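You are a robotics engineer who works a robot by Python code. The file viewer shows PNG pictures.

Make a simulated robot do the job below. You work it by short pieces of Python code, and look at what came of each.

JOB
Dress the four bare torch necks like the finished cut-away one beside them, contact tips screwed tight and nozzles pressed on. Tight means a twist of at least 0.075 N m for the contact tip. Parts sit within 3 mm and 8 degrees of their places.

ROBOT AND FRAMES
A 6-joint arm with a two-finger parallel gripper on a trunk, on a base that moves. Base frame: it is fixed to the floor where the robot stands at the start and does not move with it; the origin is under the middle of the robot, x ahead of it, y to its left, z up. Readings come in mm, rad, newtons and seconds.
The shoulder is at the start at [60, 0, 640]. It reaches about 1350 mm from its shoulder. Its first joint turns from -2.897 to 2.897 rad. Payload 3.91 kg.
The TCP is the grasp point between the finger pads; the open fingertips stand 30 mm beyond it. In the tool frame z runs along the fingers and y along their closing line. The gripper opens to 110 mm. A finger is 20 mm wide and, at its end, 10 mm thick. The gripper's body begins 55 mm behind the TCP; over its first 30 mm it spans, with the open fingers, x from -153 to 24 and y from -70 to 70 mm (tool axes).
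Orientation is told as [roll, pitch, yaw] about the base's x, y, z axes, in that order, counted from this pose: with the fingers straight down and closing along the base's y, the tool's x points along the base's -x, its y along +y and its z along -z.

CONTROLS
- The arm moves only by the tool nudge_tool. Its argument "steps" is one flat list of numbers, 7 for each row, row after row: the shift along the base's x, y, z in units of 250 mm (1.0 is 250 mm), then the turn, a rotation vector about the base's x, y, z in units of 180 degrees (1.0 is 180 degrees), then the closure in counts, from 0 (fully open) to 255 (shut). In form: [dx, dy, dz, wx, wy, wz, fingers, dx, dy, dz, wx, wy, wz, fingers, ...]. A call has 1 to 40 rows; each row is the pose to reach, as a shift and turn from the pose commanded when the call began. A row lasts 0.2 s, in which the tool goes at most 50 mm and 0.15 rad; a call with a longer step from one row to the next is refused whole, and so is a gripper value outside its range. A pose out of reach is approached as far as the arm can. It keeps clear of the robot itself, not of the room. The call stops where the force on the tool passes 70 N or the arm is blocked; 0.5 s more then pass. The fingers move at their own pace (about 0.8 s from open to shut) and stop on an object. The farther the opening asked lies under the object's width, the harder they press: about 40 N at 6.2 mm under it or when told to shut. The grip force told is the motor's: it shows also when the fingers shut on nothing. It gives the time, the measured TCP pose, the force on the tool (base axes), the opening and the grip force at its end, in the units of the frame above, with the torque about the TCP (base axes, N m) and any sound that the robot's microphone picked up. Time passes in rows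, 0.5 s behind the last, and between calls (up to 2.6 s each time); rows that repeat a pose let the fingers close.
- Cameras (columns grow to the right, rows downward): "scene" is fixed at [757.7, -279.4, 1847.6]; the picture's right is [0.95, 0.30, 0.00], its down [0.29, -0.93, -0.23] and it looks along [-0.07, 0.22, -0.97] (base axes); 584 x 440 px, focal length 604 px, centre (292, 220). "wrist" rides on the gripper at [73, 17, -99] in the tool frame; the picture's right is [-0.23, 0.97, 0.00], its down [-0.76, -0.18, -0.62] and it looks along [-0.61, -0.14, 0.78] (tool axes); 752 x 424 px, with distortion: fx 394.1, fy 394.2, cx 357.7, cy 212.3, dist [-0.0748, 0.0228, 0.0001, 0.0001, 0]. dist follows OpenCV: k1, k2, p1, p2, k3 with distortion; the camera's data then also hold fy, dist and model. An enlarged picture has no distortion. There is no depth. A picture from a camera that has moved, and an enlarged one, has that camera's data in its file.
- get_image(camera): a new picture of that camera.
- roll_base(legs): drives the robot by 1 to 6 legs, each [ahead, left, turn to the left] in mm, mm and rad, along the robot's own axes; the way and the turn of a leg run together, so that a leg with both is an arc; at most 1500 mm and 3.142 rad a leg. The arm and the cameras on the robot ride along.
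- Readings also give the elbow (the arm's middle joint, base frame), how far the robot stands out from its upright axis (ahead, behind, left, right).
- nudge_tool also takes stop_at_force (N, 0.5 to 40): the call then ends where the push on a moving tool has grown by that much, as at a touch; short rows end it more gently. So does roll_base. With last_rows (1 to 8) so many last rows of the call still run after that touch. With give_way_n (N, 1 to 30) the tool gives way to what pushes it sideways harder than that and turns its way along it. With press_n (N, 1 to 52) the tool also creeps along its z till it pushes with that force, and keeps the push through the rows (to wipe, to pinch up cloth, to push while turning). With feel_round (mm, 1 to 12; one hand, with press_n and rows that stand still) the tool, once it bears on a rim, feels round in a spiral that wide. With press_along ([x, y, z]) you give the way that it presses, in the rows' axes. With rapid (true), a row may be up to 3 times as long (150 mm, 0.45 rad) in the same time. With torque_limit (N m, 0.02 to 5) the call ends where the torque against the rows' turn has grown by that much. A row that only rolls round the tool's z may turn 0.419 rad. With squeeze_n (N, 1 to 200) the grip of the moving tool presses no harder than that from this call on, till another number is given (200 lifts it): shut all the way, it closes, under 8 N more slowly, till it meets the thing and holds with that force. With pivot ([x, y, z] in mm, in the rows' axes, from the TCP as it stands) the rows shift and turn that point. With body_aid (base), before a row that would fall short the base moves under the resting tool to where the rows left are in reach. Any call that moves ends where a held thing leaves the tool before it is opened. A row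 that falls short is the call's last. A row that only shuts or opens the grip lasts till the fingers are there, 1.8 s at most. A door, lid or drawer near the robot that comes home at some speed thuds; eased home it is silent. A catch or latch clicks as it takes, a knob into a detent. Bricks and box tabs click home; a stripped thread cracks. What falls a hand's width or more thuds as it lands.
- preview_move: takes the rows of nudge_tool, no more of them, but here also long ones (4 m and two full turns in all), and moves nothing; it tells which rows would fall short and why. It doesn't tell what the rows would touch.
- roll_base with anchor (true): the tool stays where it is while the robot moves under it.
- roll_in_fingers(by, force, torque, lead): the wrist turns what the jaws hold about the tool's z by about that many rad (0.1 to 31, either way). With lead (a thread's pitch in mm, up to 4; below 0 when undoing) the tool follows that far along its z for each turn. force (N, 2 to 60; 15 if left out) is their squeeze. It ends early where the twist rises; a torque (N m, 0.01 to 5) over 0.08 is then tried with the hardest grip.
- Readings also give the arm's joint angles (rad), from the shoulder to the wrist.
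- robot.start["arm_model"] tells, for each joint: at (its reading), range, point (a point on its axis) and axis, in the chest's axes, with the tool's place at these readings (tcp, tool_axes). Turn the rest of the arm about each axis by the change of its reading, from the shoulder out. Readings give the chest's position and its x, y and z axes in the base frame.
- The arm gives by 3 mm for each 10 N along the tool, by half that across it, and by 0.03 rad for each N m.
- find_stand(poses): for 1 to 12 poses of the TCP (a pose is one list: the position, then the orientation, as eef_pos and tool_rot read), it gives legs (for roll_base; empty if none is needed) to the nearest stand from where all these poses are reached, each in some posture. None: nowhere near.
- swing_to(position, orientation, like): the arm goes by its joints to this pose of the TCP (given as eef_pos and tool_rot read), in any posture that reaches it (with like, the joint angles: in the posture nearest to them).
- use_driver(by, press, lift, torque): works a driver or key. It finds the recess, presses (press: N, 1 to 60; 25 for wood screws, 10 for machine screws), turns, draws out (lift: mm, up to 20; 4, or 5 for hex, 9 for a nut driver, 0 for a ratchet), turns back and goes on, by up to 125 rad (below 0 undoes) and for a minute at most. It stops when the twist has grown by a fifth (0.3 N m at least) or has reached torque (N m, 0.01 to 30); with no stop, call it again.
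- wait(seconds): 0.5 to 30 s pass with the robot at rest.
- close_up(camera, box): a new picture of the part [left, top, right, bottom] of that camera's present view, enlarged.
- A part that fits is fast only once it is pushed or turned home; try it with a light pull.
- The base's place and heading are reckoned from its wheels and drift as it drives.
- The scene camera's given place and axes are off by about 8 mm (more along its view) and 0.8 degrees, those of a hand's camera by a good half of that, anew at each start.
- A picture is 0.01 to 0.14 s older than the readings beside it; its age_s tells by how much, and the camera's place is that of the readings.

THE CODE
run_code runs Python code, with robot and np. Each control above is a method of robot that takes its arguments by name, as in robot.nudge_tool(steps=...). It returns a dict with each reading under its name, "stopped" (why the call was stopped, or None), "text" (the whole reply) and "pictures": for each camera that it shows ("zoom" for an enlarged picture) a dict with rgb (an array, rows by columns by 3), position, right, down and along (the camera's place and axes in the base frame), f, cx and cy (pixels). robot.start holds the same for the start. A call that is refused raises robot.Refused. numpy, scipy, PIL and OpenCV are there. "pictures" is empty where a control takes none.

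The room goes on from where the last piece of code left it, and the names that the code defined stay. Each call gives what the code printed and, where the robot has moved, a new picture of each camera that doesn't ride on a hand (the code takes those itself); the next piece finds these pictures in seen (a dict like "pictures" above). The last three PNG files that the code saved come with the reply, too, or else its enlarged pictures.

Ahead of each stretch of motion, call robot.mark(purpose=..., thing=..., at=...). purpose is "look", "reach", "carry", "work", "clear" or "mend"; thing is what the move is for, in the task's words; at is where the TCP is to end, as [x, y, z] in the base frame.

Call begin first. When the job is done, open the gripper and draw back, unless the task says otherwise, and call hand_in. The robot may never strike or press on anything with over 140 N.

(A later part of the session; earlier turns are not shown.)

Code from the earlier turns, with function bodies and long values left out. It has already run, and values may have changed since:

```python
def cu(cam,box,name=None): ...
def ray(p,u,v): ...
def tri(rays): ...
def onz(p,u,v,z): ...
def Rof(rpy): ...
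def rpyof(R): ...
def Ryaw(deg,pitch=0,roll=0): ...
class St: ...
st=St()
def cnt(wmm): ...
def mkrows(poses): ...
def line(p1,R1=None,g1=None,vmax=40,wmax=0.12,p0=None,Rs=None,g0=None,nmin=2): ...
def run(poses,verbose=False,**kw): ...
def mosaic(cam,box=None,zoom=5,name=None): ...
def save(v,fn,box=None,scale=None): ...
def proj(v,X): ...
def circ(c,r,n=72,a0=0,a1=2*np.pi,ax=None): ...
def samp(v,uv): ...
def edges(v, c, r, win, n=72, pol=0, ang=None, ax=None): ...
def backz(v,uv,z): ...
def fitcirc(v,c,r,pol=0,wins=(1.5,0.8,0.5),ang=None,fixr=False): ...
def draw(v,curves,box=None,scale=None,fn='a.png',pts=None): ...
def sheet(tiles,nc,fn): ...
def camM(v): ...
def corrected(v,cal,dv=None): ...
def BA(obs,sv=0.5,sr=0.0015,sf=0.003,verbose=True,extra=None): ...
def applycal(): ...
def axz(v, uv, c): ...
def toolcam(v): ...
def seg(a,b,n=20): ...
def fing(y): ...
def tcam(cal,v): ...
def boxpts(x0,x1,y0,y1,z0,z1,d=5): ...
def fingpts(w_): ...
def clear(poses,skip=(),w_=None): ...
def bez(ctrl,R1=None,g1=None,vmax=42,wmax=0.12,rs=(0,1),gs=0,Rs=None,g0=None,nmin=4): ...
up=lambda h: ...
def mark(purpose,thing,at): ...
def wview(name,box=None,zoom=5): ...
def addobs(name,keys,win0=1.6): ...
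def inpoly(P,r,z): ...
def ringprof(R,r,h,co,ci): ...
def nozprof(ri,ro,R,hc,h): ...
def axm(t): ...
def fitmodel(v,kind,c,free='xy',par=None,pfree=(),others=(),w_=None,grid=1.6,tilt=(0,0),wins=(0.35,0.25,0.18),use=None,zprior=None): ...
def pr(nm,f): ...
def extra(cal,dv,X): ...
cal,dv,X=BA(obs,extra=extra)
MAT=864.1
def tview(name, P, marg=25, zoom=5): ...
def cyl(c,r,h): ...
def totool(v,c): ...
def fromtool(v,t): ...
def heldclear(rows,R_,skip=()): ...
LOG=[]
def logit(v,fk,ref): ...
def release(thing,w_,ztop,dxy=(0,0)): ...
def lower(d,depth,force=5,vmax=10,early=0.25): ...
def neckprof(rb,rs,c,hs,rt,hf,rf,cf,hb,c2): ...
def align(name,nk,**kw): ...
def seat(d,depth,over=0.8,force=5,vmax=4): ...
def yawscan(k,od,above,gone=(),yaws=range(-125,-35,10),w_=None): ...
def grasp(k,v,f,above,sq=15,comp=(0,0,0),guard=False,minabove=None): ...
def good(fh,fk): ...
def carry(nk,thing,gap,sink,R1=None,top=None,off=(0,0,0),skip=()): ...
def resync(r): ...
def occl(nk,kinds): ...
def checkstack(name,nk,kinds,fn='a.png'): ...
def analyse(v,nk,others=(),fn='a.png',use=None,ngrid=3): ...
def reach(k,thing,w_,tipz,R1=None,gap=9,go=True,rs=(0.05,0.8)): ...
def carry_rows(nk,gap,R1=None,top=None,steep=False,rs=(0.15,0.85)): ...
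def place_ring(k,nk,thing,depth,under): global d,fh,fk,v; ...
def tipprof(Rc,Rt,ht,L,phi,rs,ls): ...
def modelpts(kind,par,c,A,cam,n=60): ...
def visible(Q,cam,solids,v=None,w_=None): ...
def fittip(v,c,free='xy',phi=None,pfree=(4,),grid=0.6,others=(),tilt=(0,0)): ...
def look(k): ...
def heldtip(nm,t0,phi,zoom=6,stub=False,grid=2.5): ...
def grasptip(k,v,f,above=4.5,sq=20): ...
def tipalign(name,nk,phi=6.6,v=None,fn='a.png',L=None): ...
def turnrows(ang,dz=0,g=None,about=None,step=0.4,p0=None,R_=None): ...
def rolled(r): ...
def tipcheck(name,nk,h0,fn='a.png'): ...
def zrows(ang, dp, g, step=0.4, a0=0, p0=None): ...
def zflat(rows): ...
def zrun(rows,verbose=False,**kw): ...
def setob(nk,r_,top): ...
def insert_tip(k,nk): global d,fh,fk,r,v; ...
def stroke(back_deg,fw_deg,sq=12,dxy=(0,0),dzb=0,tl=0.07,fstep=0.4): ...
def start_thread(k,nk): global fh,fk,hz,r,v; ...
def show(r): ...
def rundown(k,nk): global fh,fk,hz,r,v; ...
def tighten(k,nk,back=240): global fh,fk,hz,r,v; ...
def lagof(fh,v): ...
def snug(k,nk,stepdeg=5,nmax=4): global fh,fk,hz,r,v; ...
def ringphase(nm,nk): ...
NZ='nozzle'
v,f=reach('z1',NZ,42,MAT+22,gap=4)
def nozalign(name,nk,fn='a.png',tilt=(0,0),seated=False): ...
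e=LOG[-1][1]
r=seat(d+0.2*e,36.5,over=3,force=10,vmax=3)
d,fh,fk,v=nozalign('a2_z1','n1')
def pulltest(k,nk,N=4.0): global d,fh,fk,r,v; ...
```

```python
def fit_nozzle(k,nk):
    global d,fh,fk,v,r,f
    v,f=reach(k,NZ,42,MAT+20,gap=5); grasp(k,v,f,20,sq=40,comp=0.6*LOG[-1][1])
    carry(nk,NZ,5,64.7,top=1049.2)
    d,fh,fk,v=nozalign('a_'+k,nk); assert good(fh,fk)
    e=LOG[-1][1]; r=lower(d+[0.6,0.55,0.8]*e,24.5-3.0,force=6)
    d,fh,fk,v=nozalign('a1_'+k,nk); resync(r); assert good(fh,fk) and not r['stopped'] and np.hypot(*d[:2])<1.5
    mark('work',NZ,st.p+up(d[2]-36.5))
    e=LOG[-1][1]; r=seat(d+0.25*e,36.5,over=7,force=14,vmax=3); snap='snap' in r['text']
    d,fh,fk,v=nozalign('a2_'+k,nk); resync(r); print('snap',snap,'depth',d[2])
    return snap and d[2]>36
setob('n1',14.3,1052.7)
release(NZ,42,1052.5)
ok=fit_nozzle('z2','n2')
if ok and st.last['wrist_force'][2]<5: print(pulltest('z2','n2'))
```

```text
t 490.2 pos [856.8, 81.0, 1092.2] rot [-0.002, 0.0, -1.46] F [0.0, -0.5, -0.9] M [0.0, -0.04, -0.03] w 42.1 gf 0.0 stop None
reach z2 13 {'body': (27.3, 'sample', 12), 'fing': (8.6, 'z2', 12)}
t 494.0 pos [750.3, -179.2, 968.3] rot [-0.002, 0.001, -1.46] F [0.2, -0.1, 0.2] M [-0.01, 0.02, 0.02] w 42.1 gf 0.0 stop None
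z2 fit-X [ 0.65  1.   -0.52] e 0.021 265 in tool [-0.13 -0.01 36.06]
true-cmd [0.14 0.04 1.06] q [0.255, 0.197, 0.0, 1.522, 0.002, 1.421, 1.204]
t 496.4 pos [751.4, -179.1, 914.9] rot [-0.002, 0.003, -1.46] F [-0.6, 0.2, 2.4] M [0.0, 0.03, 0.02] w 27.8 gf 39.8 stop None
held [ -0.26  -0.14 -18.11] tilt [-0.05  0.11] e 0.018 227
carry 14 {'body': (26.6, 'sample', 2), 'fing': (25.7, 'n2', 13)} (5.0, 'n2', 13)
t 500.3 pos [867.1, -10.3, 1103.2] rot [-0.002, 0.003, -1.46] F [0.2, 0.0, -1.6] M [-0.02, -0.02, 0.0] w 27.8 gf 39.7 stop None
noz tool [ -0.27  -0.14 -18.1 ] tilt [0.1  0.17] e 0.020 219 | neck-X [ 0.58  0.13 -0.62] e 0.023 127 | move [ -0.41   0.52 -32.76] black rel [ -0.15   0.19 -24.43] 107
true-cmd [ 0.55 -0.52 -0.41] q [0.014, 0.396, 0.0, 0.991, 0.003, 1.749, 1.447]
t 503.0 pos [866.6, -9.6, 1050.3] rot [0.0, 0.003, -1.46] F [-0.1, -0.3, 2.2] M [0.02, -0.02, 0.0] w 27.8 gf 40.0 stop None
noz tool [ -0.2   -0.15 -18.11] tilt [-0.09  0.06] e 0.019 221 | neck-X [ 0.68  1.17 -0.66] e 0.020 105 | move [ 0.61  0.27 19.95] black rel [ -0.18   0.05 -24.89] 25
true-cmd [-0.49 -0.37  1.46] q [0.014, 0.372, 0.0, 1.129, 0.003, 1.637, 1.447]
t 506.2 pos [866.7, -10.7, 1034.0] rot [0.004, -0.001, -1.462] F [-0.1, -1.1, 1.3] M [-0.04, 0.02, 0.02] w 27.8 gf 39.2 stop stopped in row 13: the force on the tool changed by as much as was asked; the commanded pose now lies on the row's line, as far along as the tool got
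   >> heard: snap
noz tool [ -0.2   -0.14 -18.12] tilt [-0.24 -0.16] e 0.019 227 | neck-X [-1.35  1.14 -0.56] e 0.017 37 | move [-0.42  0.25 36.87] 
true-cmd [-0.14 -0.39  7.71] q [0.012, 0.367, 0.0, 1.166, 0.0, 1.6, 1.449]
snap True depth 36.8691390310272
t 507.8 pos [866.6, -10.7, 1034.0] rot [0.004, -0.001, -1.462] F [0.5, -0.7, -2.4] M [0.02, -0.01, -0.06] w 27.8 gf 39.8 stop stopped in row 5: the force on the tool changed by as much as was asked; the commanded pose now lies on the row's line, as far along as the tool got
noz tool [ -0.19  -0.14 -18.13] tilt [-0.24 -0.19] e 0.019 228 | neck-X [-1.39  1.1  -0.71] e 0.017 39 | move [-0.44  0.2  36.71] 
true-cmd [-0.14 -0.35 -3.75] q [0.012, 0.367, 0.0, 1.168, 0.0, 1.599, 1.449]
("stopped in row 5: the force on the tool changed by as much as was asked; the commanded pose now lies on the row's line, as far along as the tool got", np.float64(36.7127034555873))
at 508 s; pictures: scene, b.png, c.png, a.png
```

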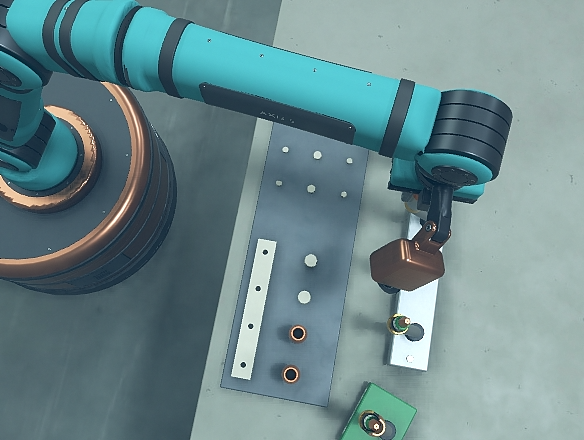

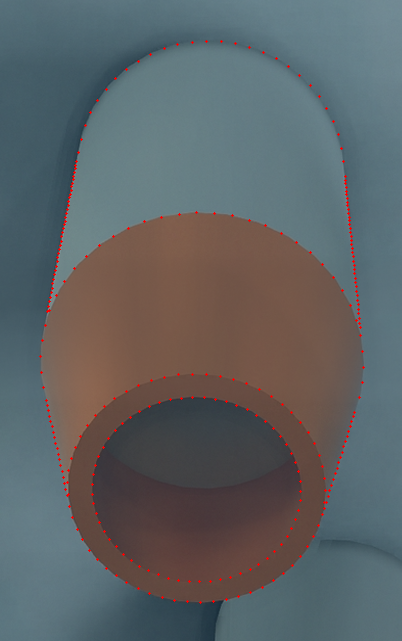

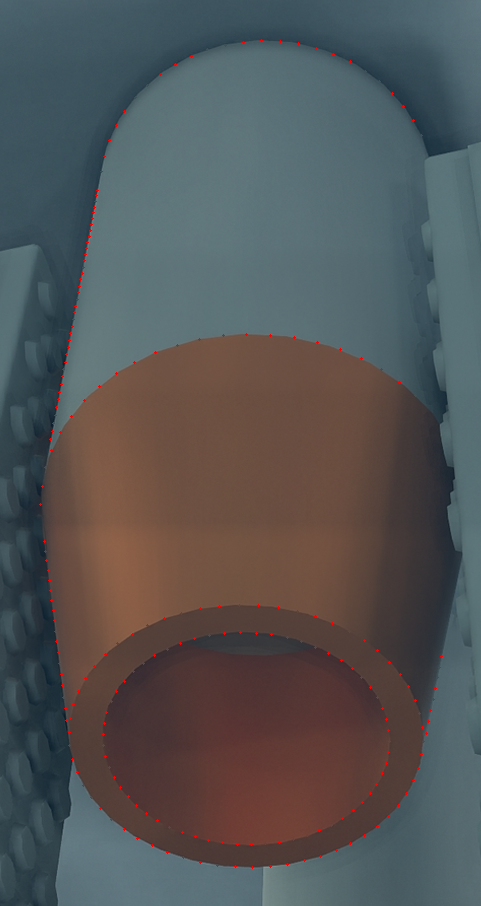

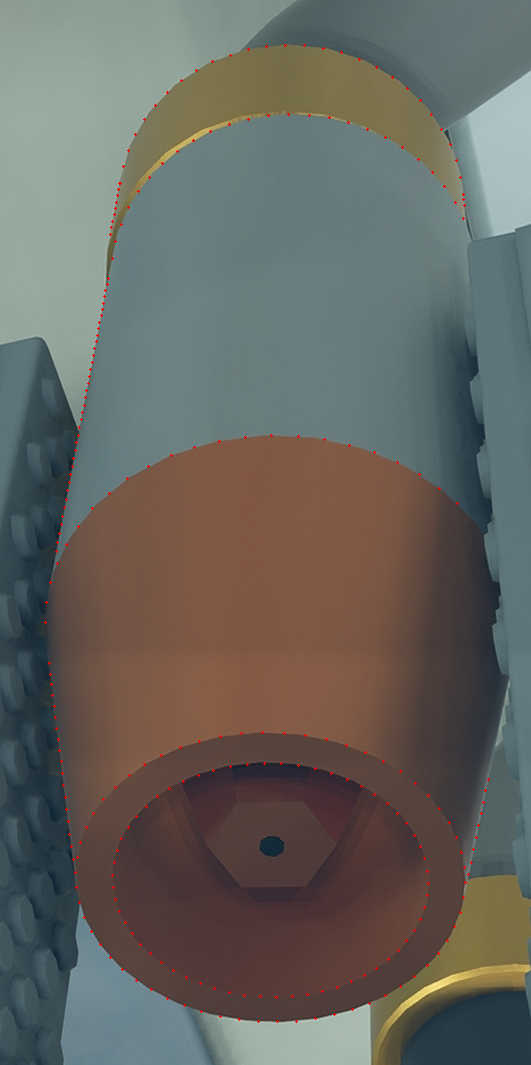

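```python
setob('n2',14.3,1052.7)
release(NZ,42,1052.5)
ok=fit_nozzle('z3','n3')
if ok and st.last['wrist_force'][2]<5: print(pulltest('z3','n3'))
```

```text
t 509.4 pos [866.0, -9.3, 1092.4] rot [0.004, -0.001, -1.462] F [0.5, 0.3, 0.0] M [-0.03, 0.01, -0.02] w 41.8 gf 0.0 stop None
reach z3 12 {'body': (26.6, 'sample', 11), 'fing': (8.6, 'z3', 11)}
t 512.9 pos [756.8, -238.2, 967.2] rot [0.003, -0.001, -1.462] F [-0.5, -0.3, 0.4] M [0.01, 0.01, 0.01] w 41.8 gf 0.1 stop None
z3 fit-X [ 0.3   1.56 -0.5 ] e 0.033 270 in tool [ 0.   -0.04 35.  ]
true-cmd [-0.01 -0.09  0.  ] q [0.332, 0.236, 0.0, 1.475, 0.002, 1.424, 1.127]
t 515.5 pos [757.0, -239.7, 915.4] rot [0.001, 0.003, -1.46] F [-1.4, -0.1, 1.8] M [-0.03, 0.03, 0.02] w 27.7 gf 40.1 stop None
held [ -0.01  -0.07 -17.44] tilt [0.06 0.12] e 0.018 227
carry 13 {'body': (25.4, 'sample', 2), 'fing': (26.4, 'n3', 12)} (5.0, 'n3', 12)
t 518.4 pos [877.2, -97.3, 1105.8] rot [0.001, 0.001, -1.458] F [0.9, -0.7, -1.2] M [0.01, 0.0, 0.01] w 27.7 gf 40.5 stop None
noz tool [ -0.    -0.07 -17.46] tilt [0.1  0.05] e 0.016 220 | neck-X [ 1.16 -0.91 -0.96] e 0.020 123 | move [  0.63  -2.41 -34.67] black rel [  0.2    0.13 -24.8 ] 106
true-cmd [-0.55  2.36  1.5 ] q [0.119, 0.429, 0.0, 0.935, 0.002, 1.768, 1.34]
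t 521.2 pos [876.8, -99.8, 1050.9] rot [0.003, 0.002, -1.462] F [1.8, -0.5, 2.2] M [0.02, -0.04, 0.01] w 27.7 gf 39.9 stop None
noz tool [  0.01  -0.08 -17.45] tilt [-0.01  0.02] e 0.017 223 | neck-X [-0.05  0.   -0.86] e 0.020 106 | move [-0.1   0.13 20.35] 
true-cmd [-0.14  1.03  1.45] q [0.122, 0.403, 0.0, 1.079, 0.002, 1.649, 1.339]
t 524.0 pos [877.4, -100.3, 1035.0] rot [0.003, 0.0, -1.462] F [0.8, -2.0, 13.6] M [-0.07, 0.05, -0.01] w 27.7 gf 40.6 stop None
   >> heard: snap
noz tool [ -0.01  -0.1  -17.44] tilt [0.01 0.01] e 0.022 227 | neck-X [ 0.07  0.19 -0.08] e 0.016 37 | move [-0.23  0.11 36.75] 
true-cmd [0.12 0.65 7.85] q [0.122, 0.401, 0.0, 1.115, 0.002, 1.618, 1.339]
snap True depth 36.747756045780875
at 524 s; pictures: scene, b.png, c.png, a.png
```

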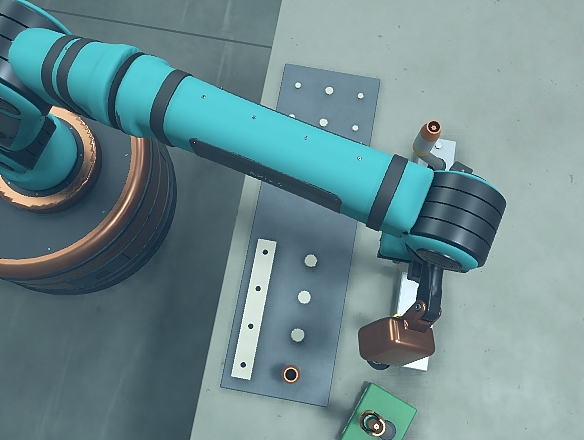

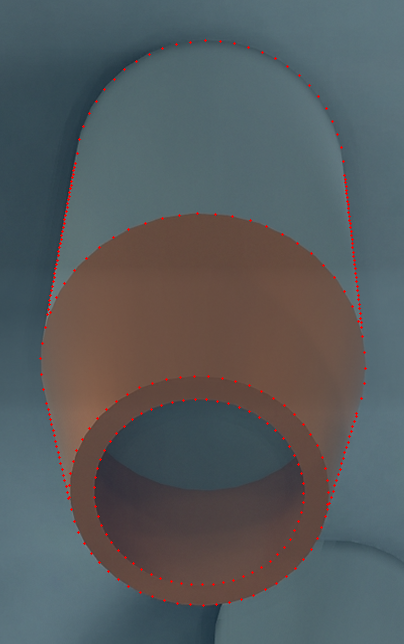

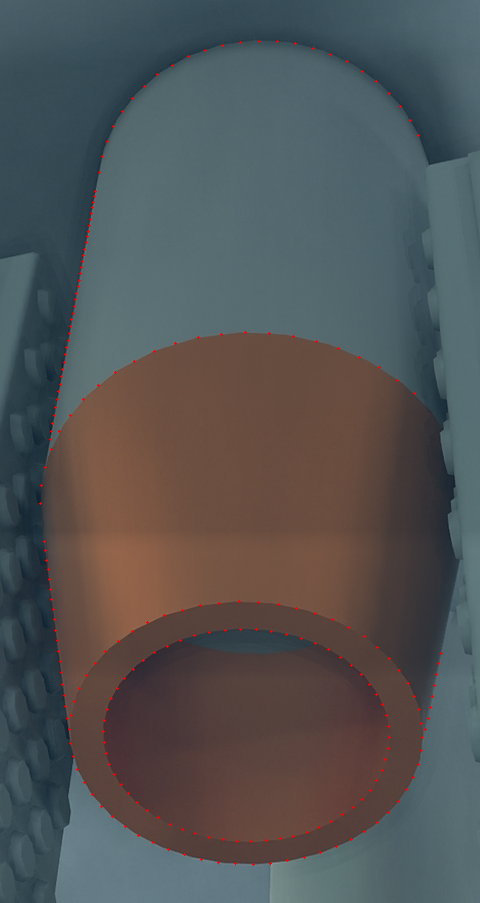

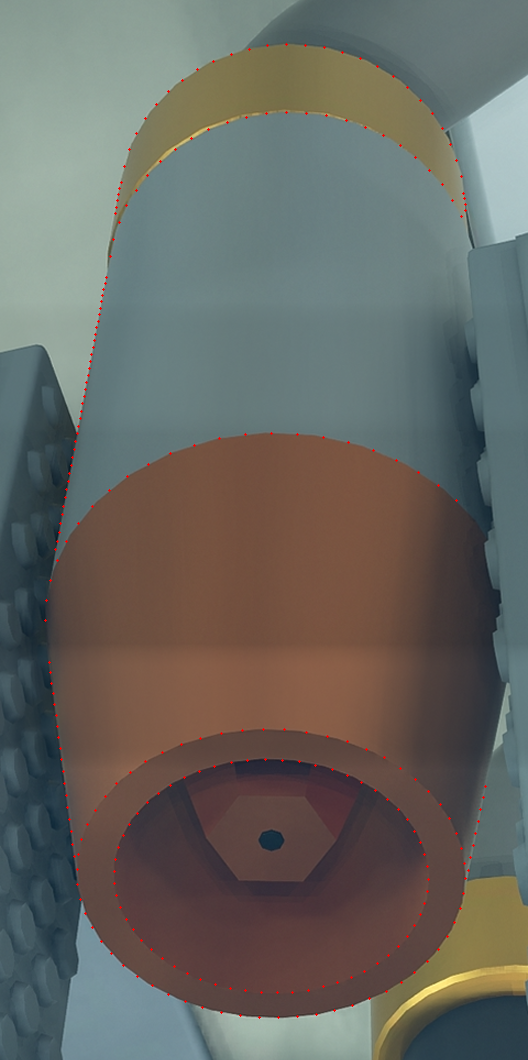

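```python
def ease():
    global r
    e=LOG[-1][1]
    if st.last['wrist_force'][2]>5: r=run(line(st.p+up(e[2]-0.3),vmax=4))
ease(); print(pulltest('z3','n3'))
```

```text
t 524.8 pos [877.5, -100.4, 1035.0] rot [0.001, 0.002, -1.462] F [0.0, 0.2, 0.3] M [0.08, 0.0, -0.03] w 27.7 gf 40.4 stop None
t 526.0 pos [877.5, -100.4, 1035.0] rot [0.003, 0.002, -1.462] F [0.2, -0.5, -2.0] M [0.03, -0.01, -0.06] w 27.7 gf 40.1 stop stopped in row 3: the force on the tool changed by as much as was asked; the commanded pose now lies on the row's line, as far along as the tool got
noz tool [ -0.01  -0.1  -17.44] tilt [0.07 0.04] e 0.022 226 | neck-X [ 0.04  0.26 -0.06] e 0.018 37 | move [-0.23  0.11 36.74] 
true-cmd [ 0.16  0.6  -3.98] q [0.122, 0.398, 0.0, 1.117, 0.002, 1.618, 1.339]
("stopped in row 3: the force on the tool changed by as much as was asked; the commanded pose now lies on the row's line, as far along as the tool got", np.float64(36.7447019175446))
at 526 s; pictures: scene, a.png
```

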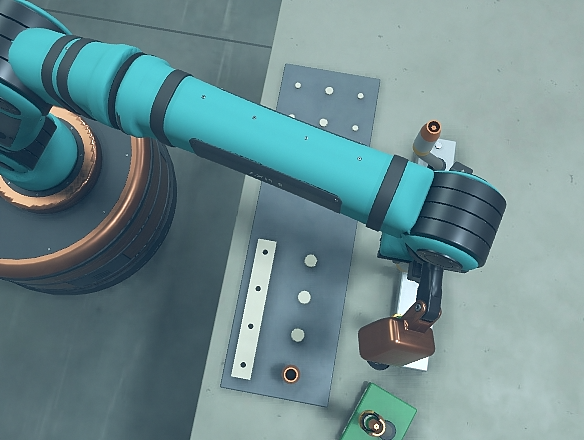

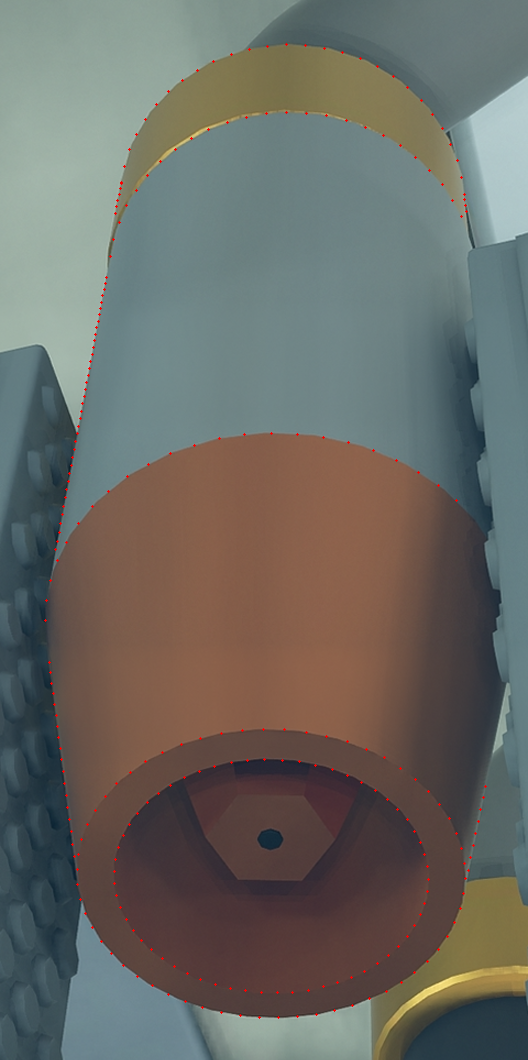

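```python
setob('n3',14.3,1052.7)
release(NZ,42,1052.5)
ok=fit_nozzle('z4','n4')
if ok: ease(); print(pulltest('z4','n4'))
```

```text
t 527.6 pos [877.0, -98.6, 1090.6] rot [0.003, 0.002, -1.462] F [0.2, 0.1, -0.1] M [0.01, 0.0, 0.01] w 42.1 gf 0.0 stop None
reach z4 12 {'body': (26.7, 'sample', 11), 'fing': (8.6, 'z4', 11)}
t 530.5 pos [765.3, -295.7, 968.0] rot [0.001, 0.004, -1.462] F [0.3, -0.6, -0.6] M [0.01, 0.01, 0.01] w 42.1 gf 0.1 stop None
z4 fit-X [-0.21  0.73  0.15] e 0.022 272 in tool [-1.29 -0.69 35.06]
true-cmd [0.48 1.15 0.07] q [0.401, 0.284, 0.0, 1.407, 0.003, 1.445, 1.058]
t 533.3 pos [764.2, -298.6, 913.9] rot [0.001, 0.004, -1.462] F [0.1, 0.4, 1.0] M [-0.01, -0.03, -0.02] w 27.7 gf 39.6 stop None
held [ -0.05  -0.11 -18.54] tilt [0.07 0.01] e 0.019 226
carry 13 {'body': (25.8, 'sample', 2), 'fing': (25.3, 'n4', 12)} (5.0, 'n4', 12)
t 536.4 pos [887.5, -190.2, 1102.3] rot [0.001, 0.004, -1.462] F [-0.9, 0.1, -0.4] M [0.01, 0.04, 0.0] w 27.7 gf 39.7 stop None
noz tool [ -0.06  -0.11 -18.54] tilt [0.02 0.15] e 0.017 220 | neck-X [-0.3  -0.44 -0.56] e 0.024 123 | move [ -0.89   0.71 -32.31] black rel [  0.13  -0.29 -24.53] 104
true-cmd [ 1.03 -0.64 -0.92] q [0.227, 0.494, 0.0, 0.841, 0.005, 1.801, 1.234]
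t 539.2 pos [887.9, -189.7, 1051.0] rot [0.003, 0.004, -1.462] F [2.1, -1.6, 3.5] M [-0.03, -0.1, -0.03] w 27.7 gf 40.0 stop None
noz tool [ -0.01  -0.11 -18.52] tilt [-0.14 -0.07] e 0.018 217 | neck-X [-0.21  1.8   0.5 ] e 0.020 103 | move [-0.66  0.06 20.61] 
true-cmd [ 0.89 -0.22  0.73] q [0.225, 0.459, 0.0, 0.995, 0.003, 1.681, 1.236]
t 542.5 pos [887.2, -189.0, 1033.4] rot [-0.003, 0.003, -1.462] F [-3.1, -0.6, 0.1] M [0.02, 0.14, -0.02] w 27.7 gf 39.7 stop stopped in row 13: the force on the tool changed by as much as was asked; the commanded pose now lies on the row's line, as far along as the tool got
   >> heard: snap
noz tool [  0.01  -0.13 -18.54] tilt [-0.17  0.25] e 0.016 221 | neck-X [-0.14  1.31  0.16] e 0.019 41 | move [ 0.48  0.16 36.56] 
true-cmd [ 0.47 -0.31  7.46] q [0.225, 0.456, 0.0, 1.033, 0.002, 1.653, 1.236]
snap True depth 36.56188031764975
t 543.9 pos [887.1, -189.0, 1033.4] rot [0.0, 0.005, -1.461] F [-1.2, -3.8, -1.1] M [-0.02, 0.08, 0.0] w 27.7 gf 39.8 stop stopped in row 4: the force on the tool changed by as much as was asked; the commanded pose now lies on the row's line, as far along as the tool got
noz tool [  0.01  -0.13 -18.54] tilt [-0.1   0.07] e 0.018 222 | neck-X [0.28 0.11 0.53] e 0.018 43 | move [ 0.45  0.26 36.86] 
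true-cmd [ 0.35 -0.47 -4.19] q [0.225, 0.452, 0.0, 1.037, 0.003, 1.649, 1.236]
("stopped in row 4: the force on the tool changed by as much as was asked; the commanded pose now lies on the row's line, as far along as the tool got", np.float64(36.85541733925447))
at 544 s; pictures: scene, b.png, c.png, a.png
```

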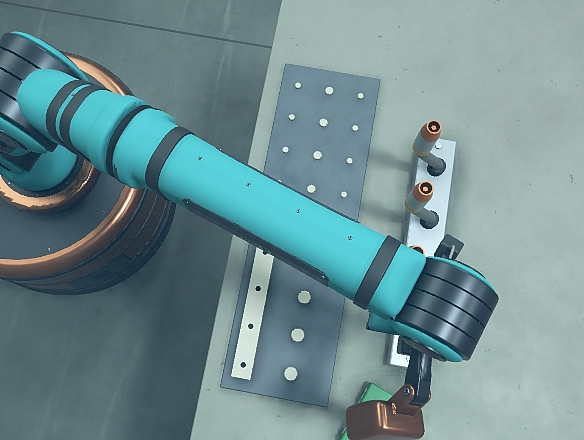

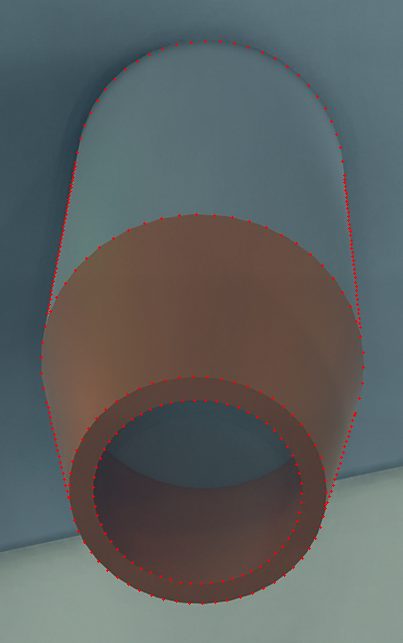

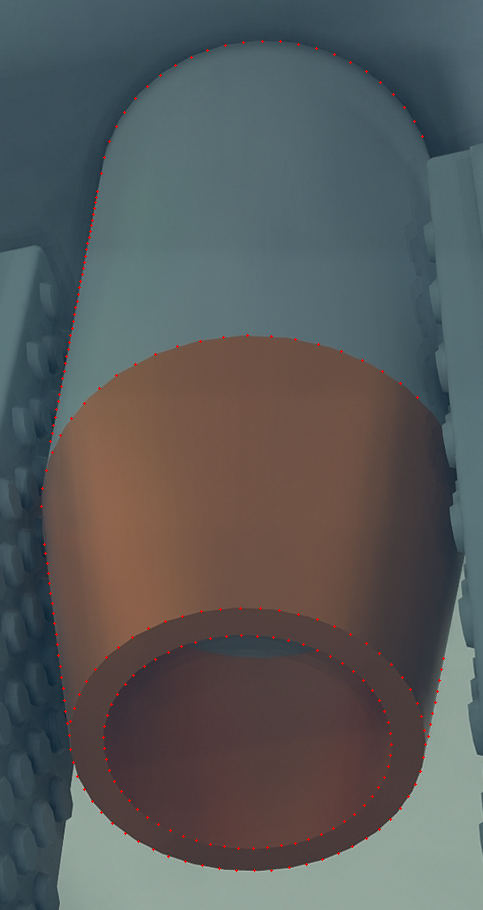

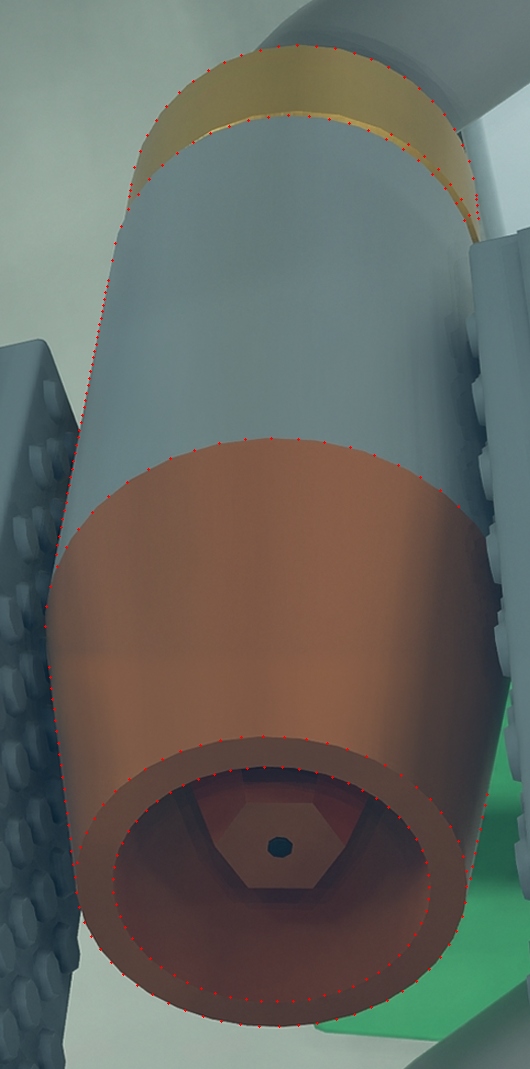

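```python
setob('n4',14.3,1052.7)
pE=np.array([640,40,1200.]); RE=Ryaw(-30)
g=cnt(45)
rows=[(st.p.copy(),st.R,g)]+bez([st.p,st.p+up(90),st.p+up(150),pE+[80,-70,10],pE],RE,0,rs=(0.3,1.0),gs=0.3,g0=g)
c=clear(rows[1:]); print(len(rows),c); assert c['fing'][0]>6 and c['body'][0]>20
mark('clear',NZ,pE); r=run(rows)
vs=mosaic('scene',[330,100,480,440],6,'SE'); vs['raw']=dict(position=np.array(vs['position'],float),M=camM(vs),f=vs['f']); vs.update(corrected(vs,cal)); vs['w']=110
vw=wview('WE',[60,60,640,330],4); vw['w']=110
for nk in ['n1','n2','n3','n4']:
    f=fitmodel(vs,'z',X[nk]+up(31.5),free='xy',grid=1.5); print(nk,'nozzle top offset (scene)',f['c']-X[nk],round(f['err'],3))
c,r_,e_,_=fitcirc(vs,X['t5'],0.6,pol=1,wins=(0.55,0.4)); print('sample moved',c-X['t5'])
save(vs,'a.png'); save(vw,'b.png')
```

```text
18 {'body': (39.9, 'sample', 0), 'fing': (7.1, 'n4', 2)}
t 548.6 pos [640.1, 41.3, 1201.7] rot [0.001, 0.002, -0.528] F [0.2, -0.9, -1.0] M [0.02, 0.02, 0.01] w 110.1 gf 0.1 stop None
n1 nozzle top offset (scene) [-0.62 -0.14 31.5 ] 0.053
n2 nozzle top offset (scene) [ 0.19  0.35 31.5 ] 0.087
n3 nozzle top offset (scene) [ 0.23 -0.01 31.5 ] 0.047
n4 nozzle top offset (scene) [-0.29  0.1  31.5 ] 0.041
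sample moved [0.04 0.   0.  ]
at 549 s; pictures: scene, a.png, b.png
```

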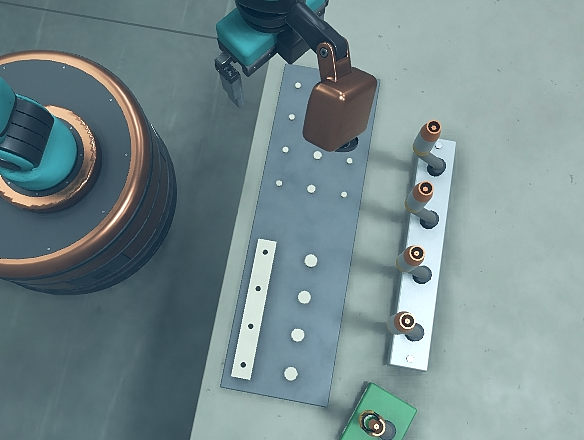

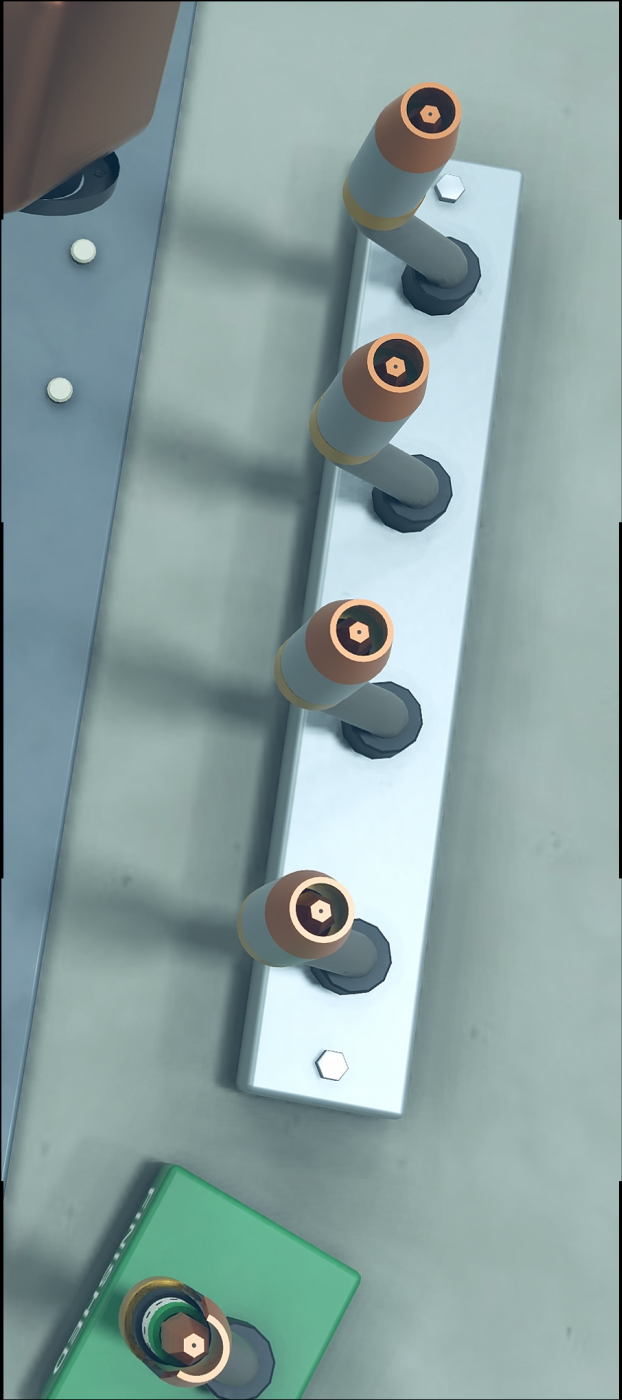

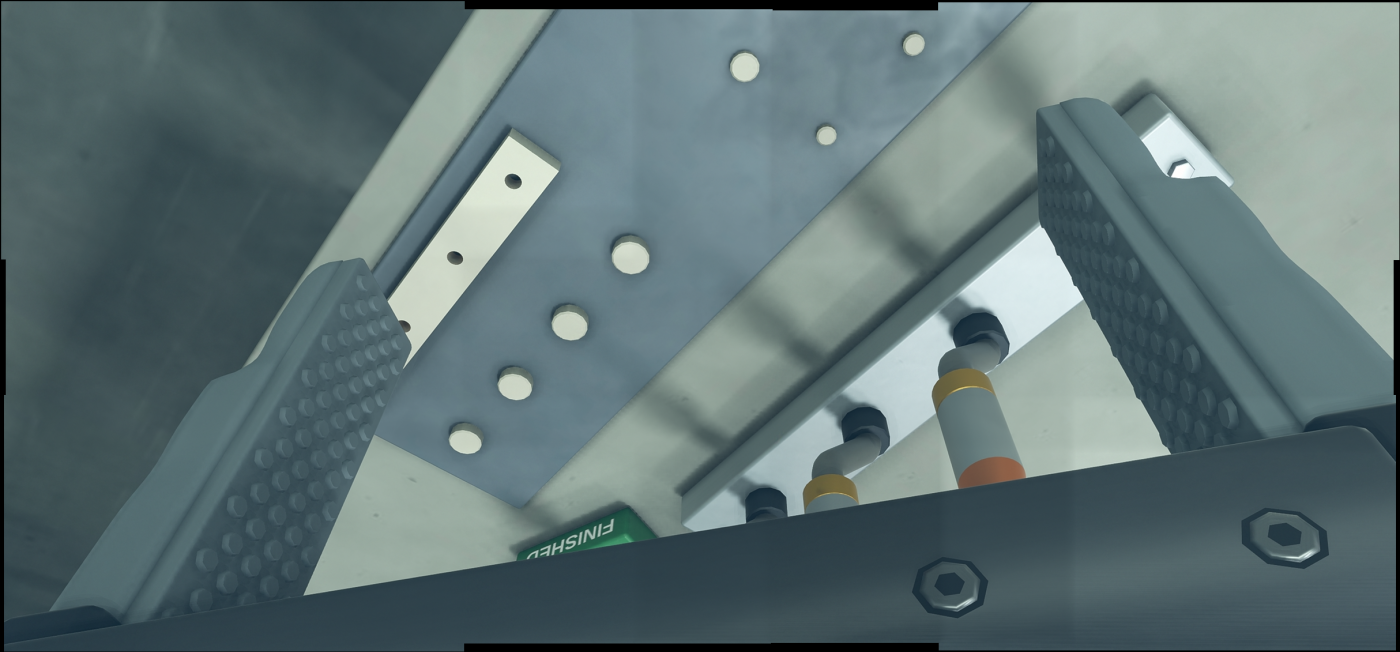

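Request:
hand_in()

```text
Handed in.
```

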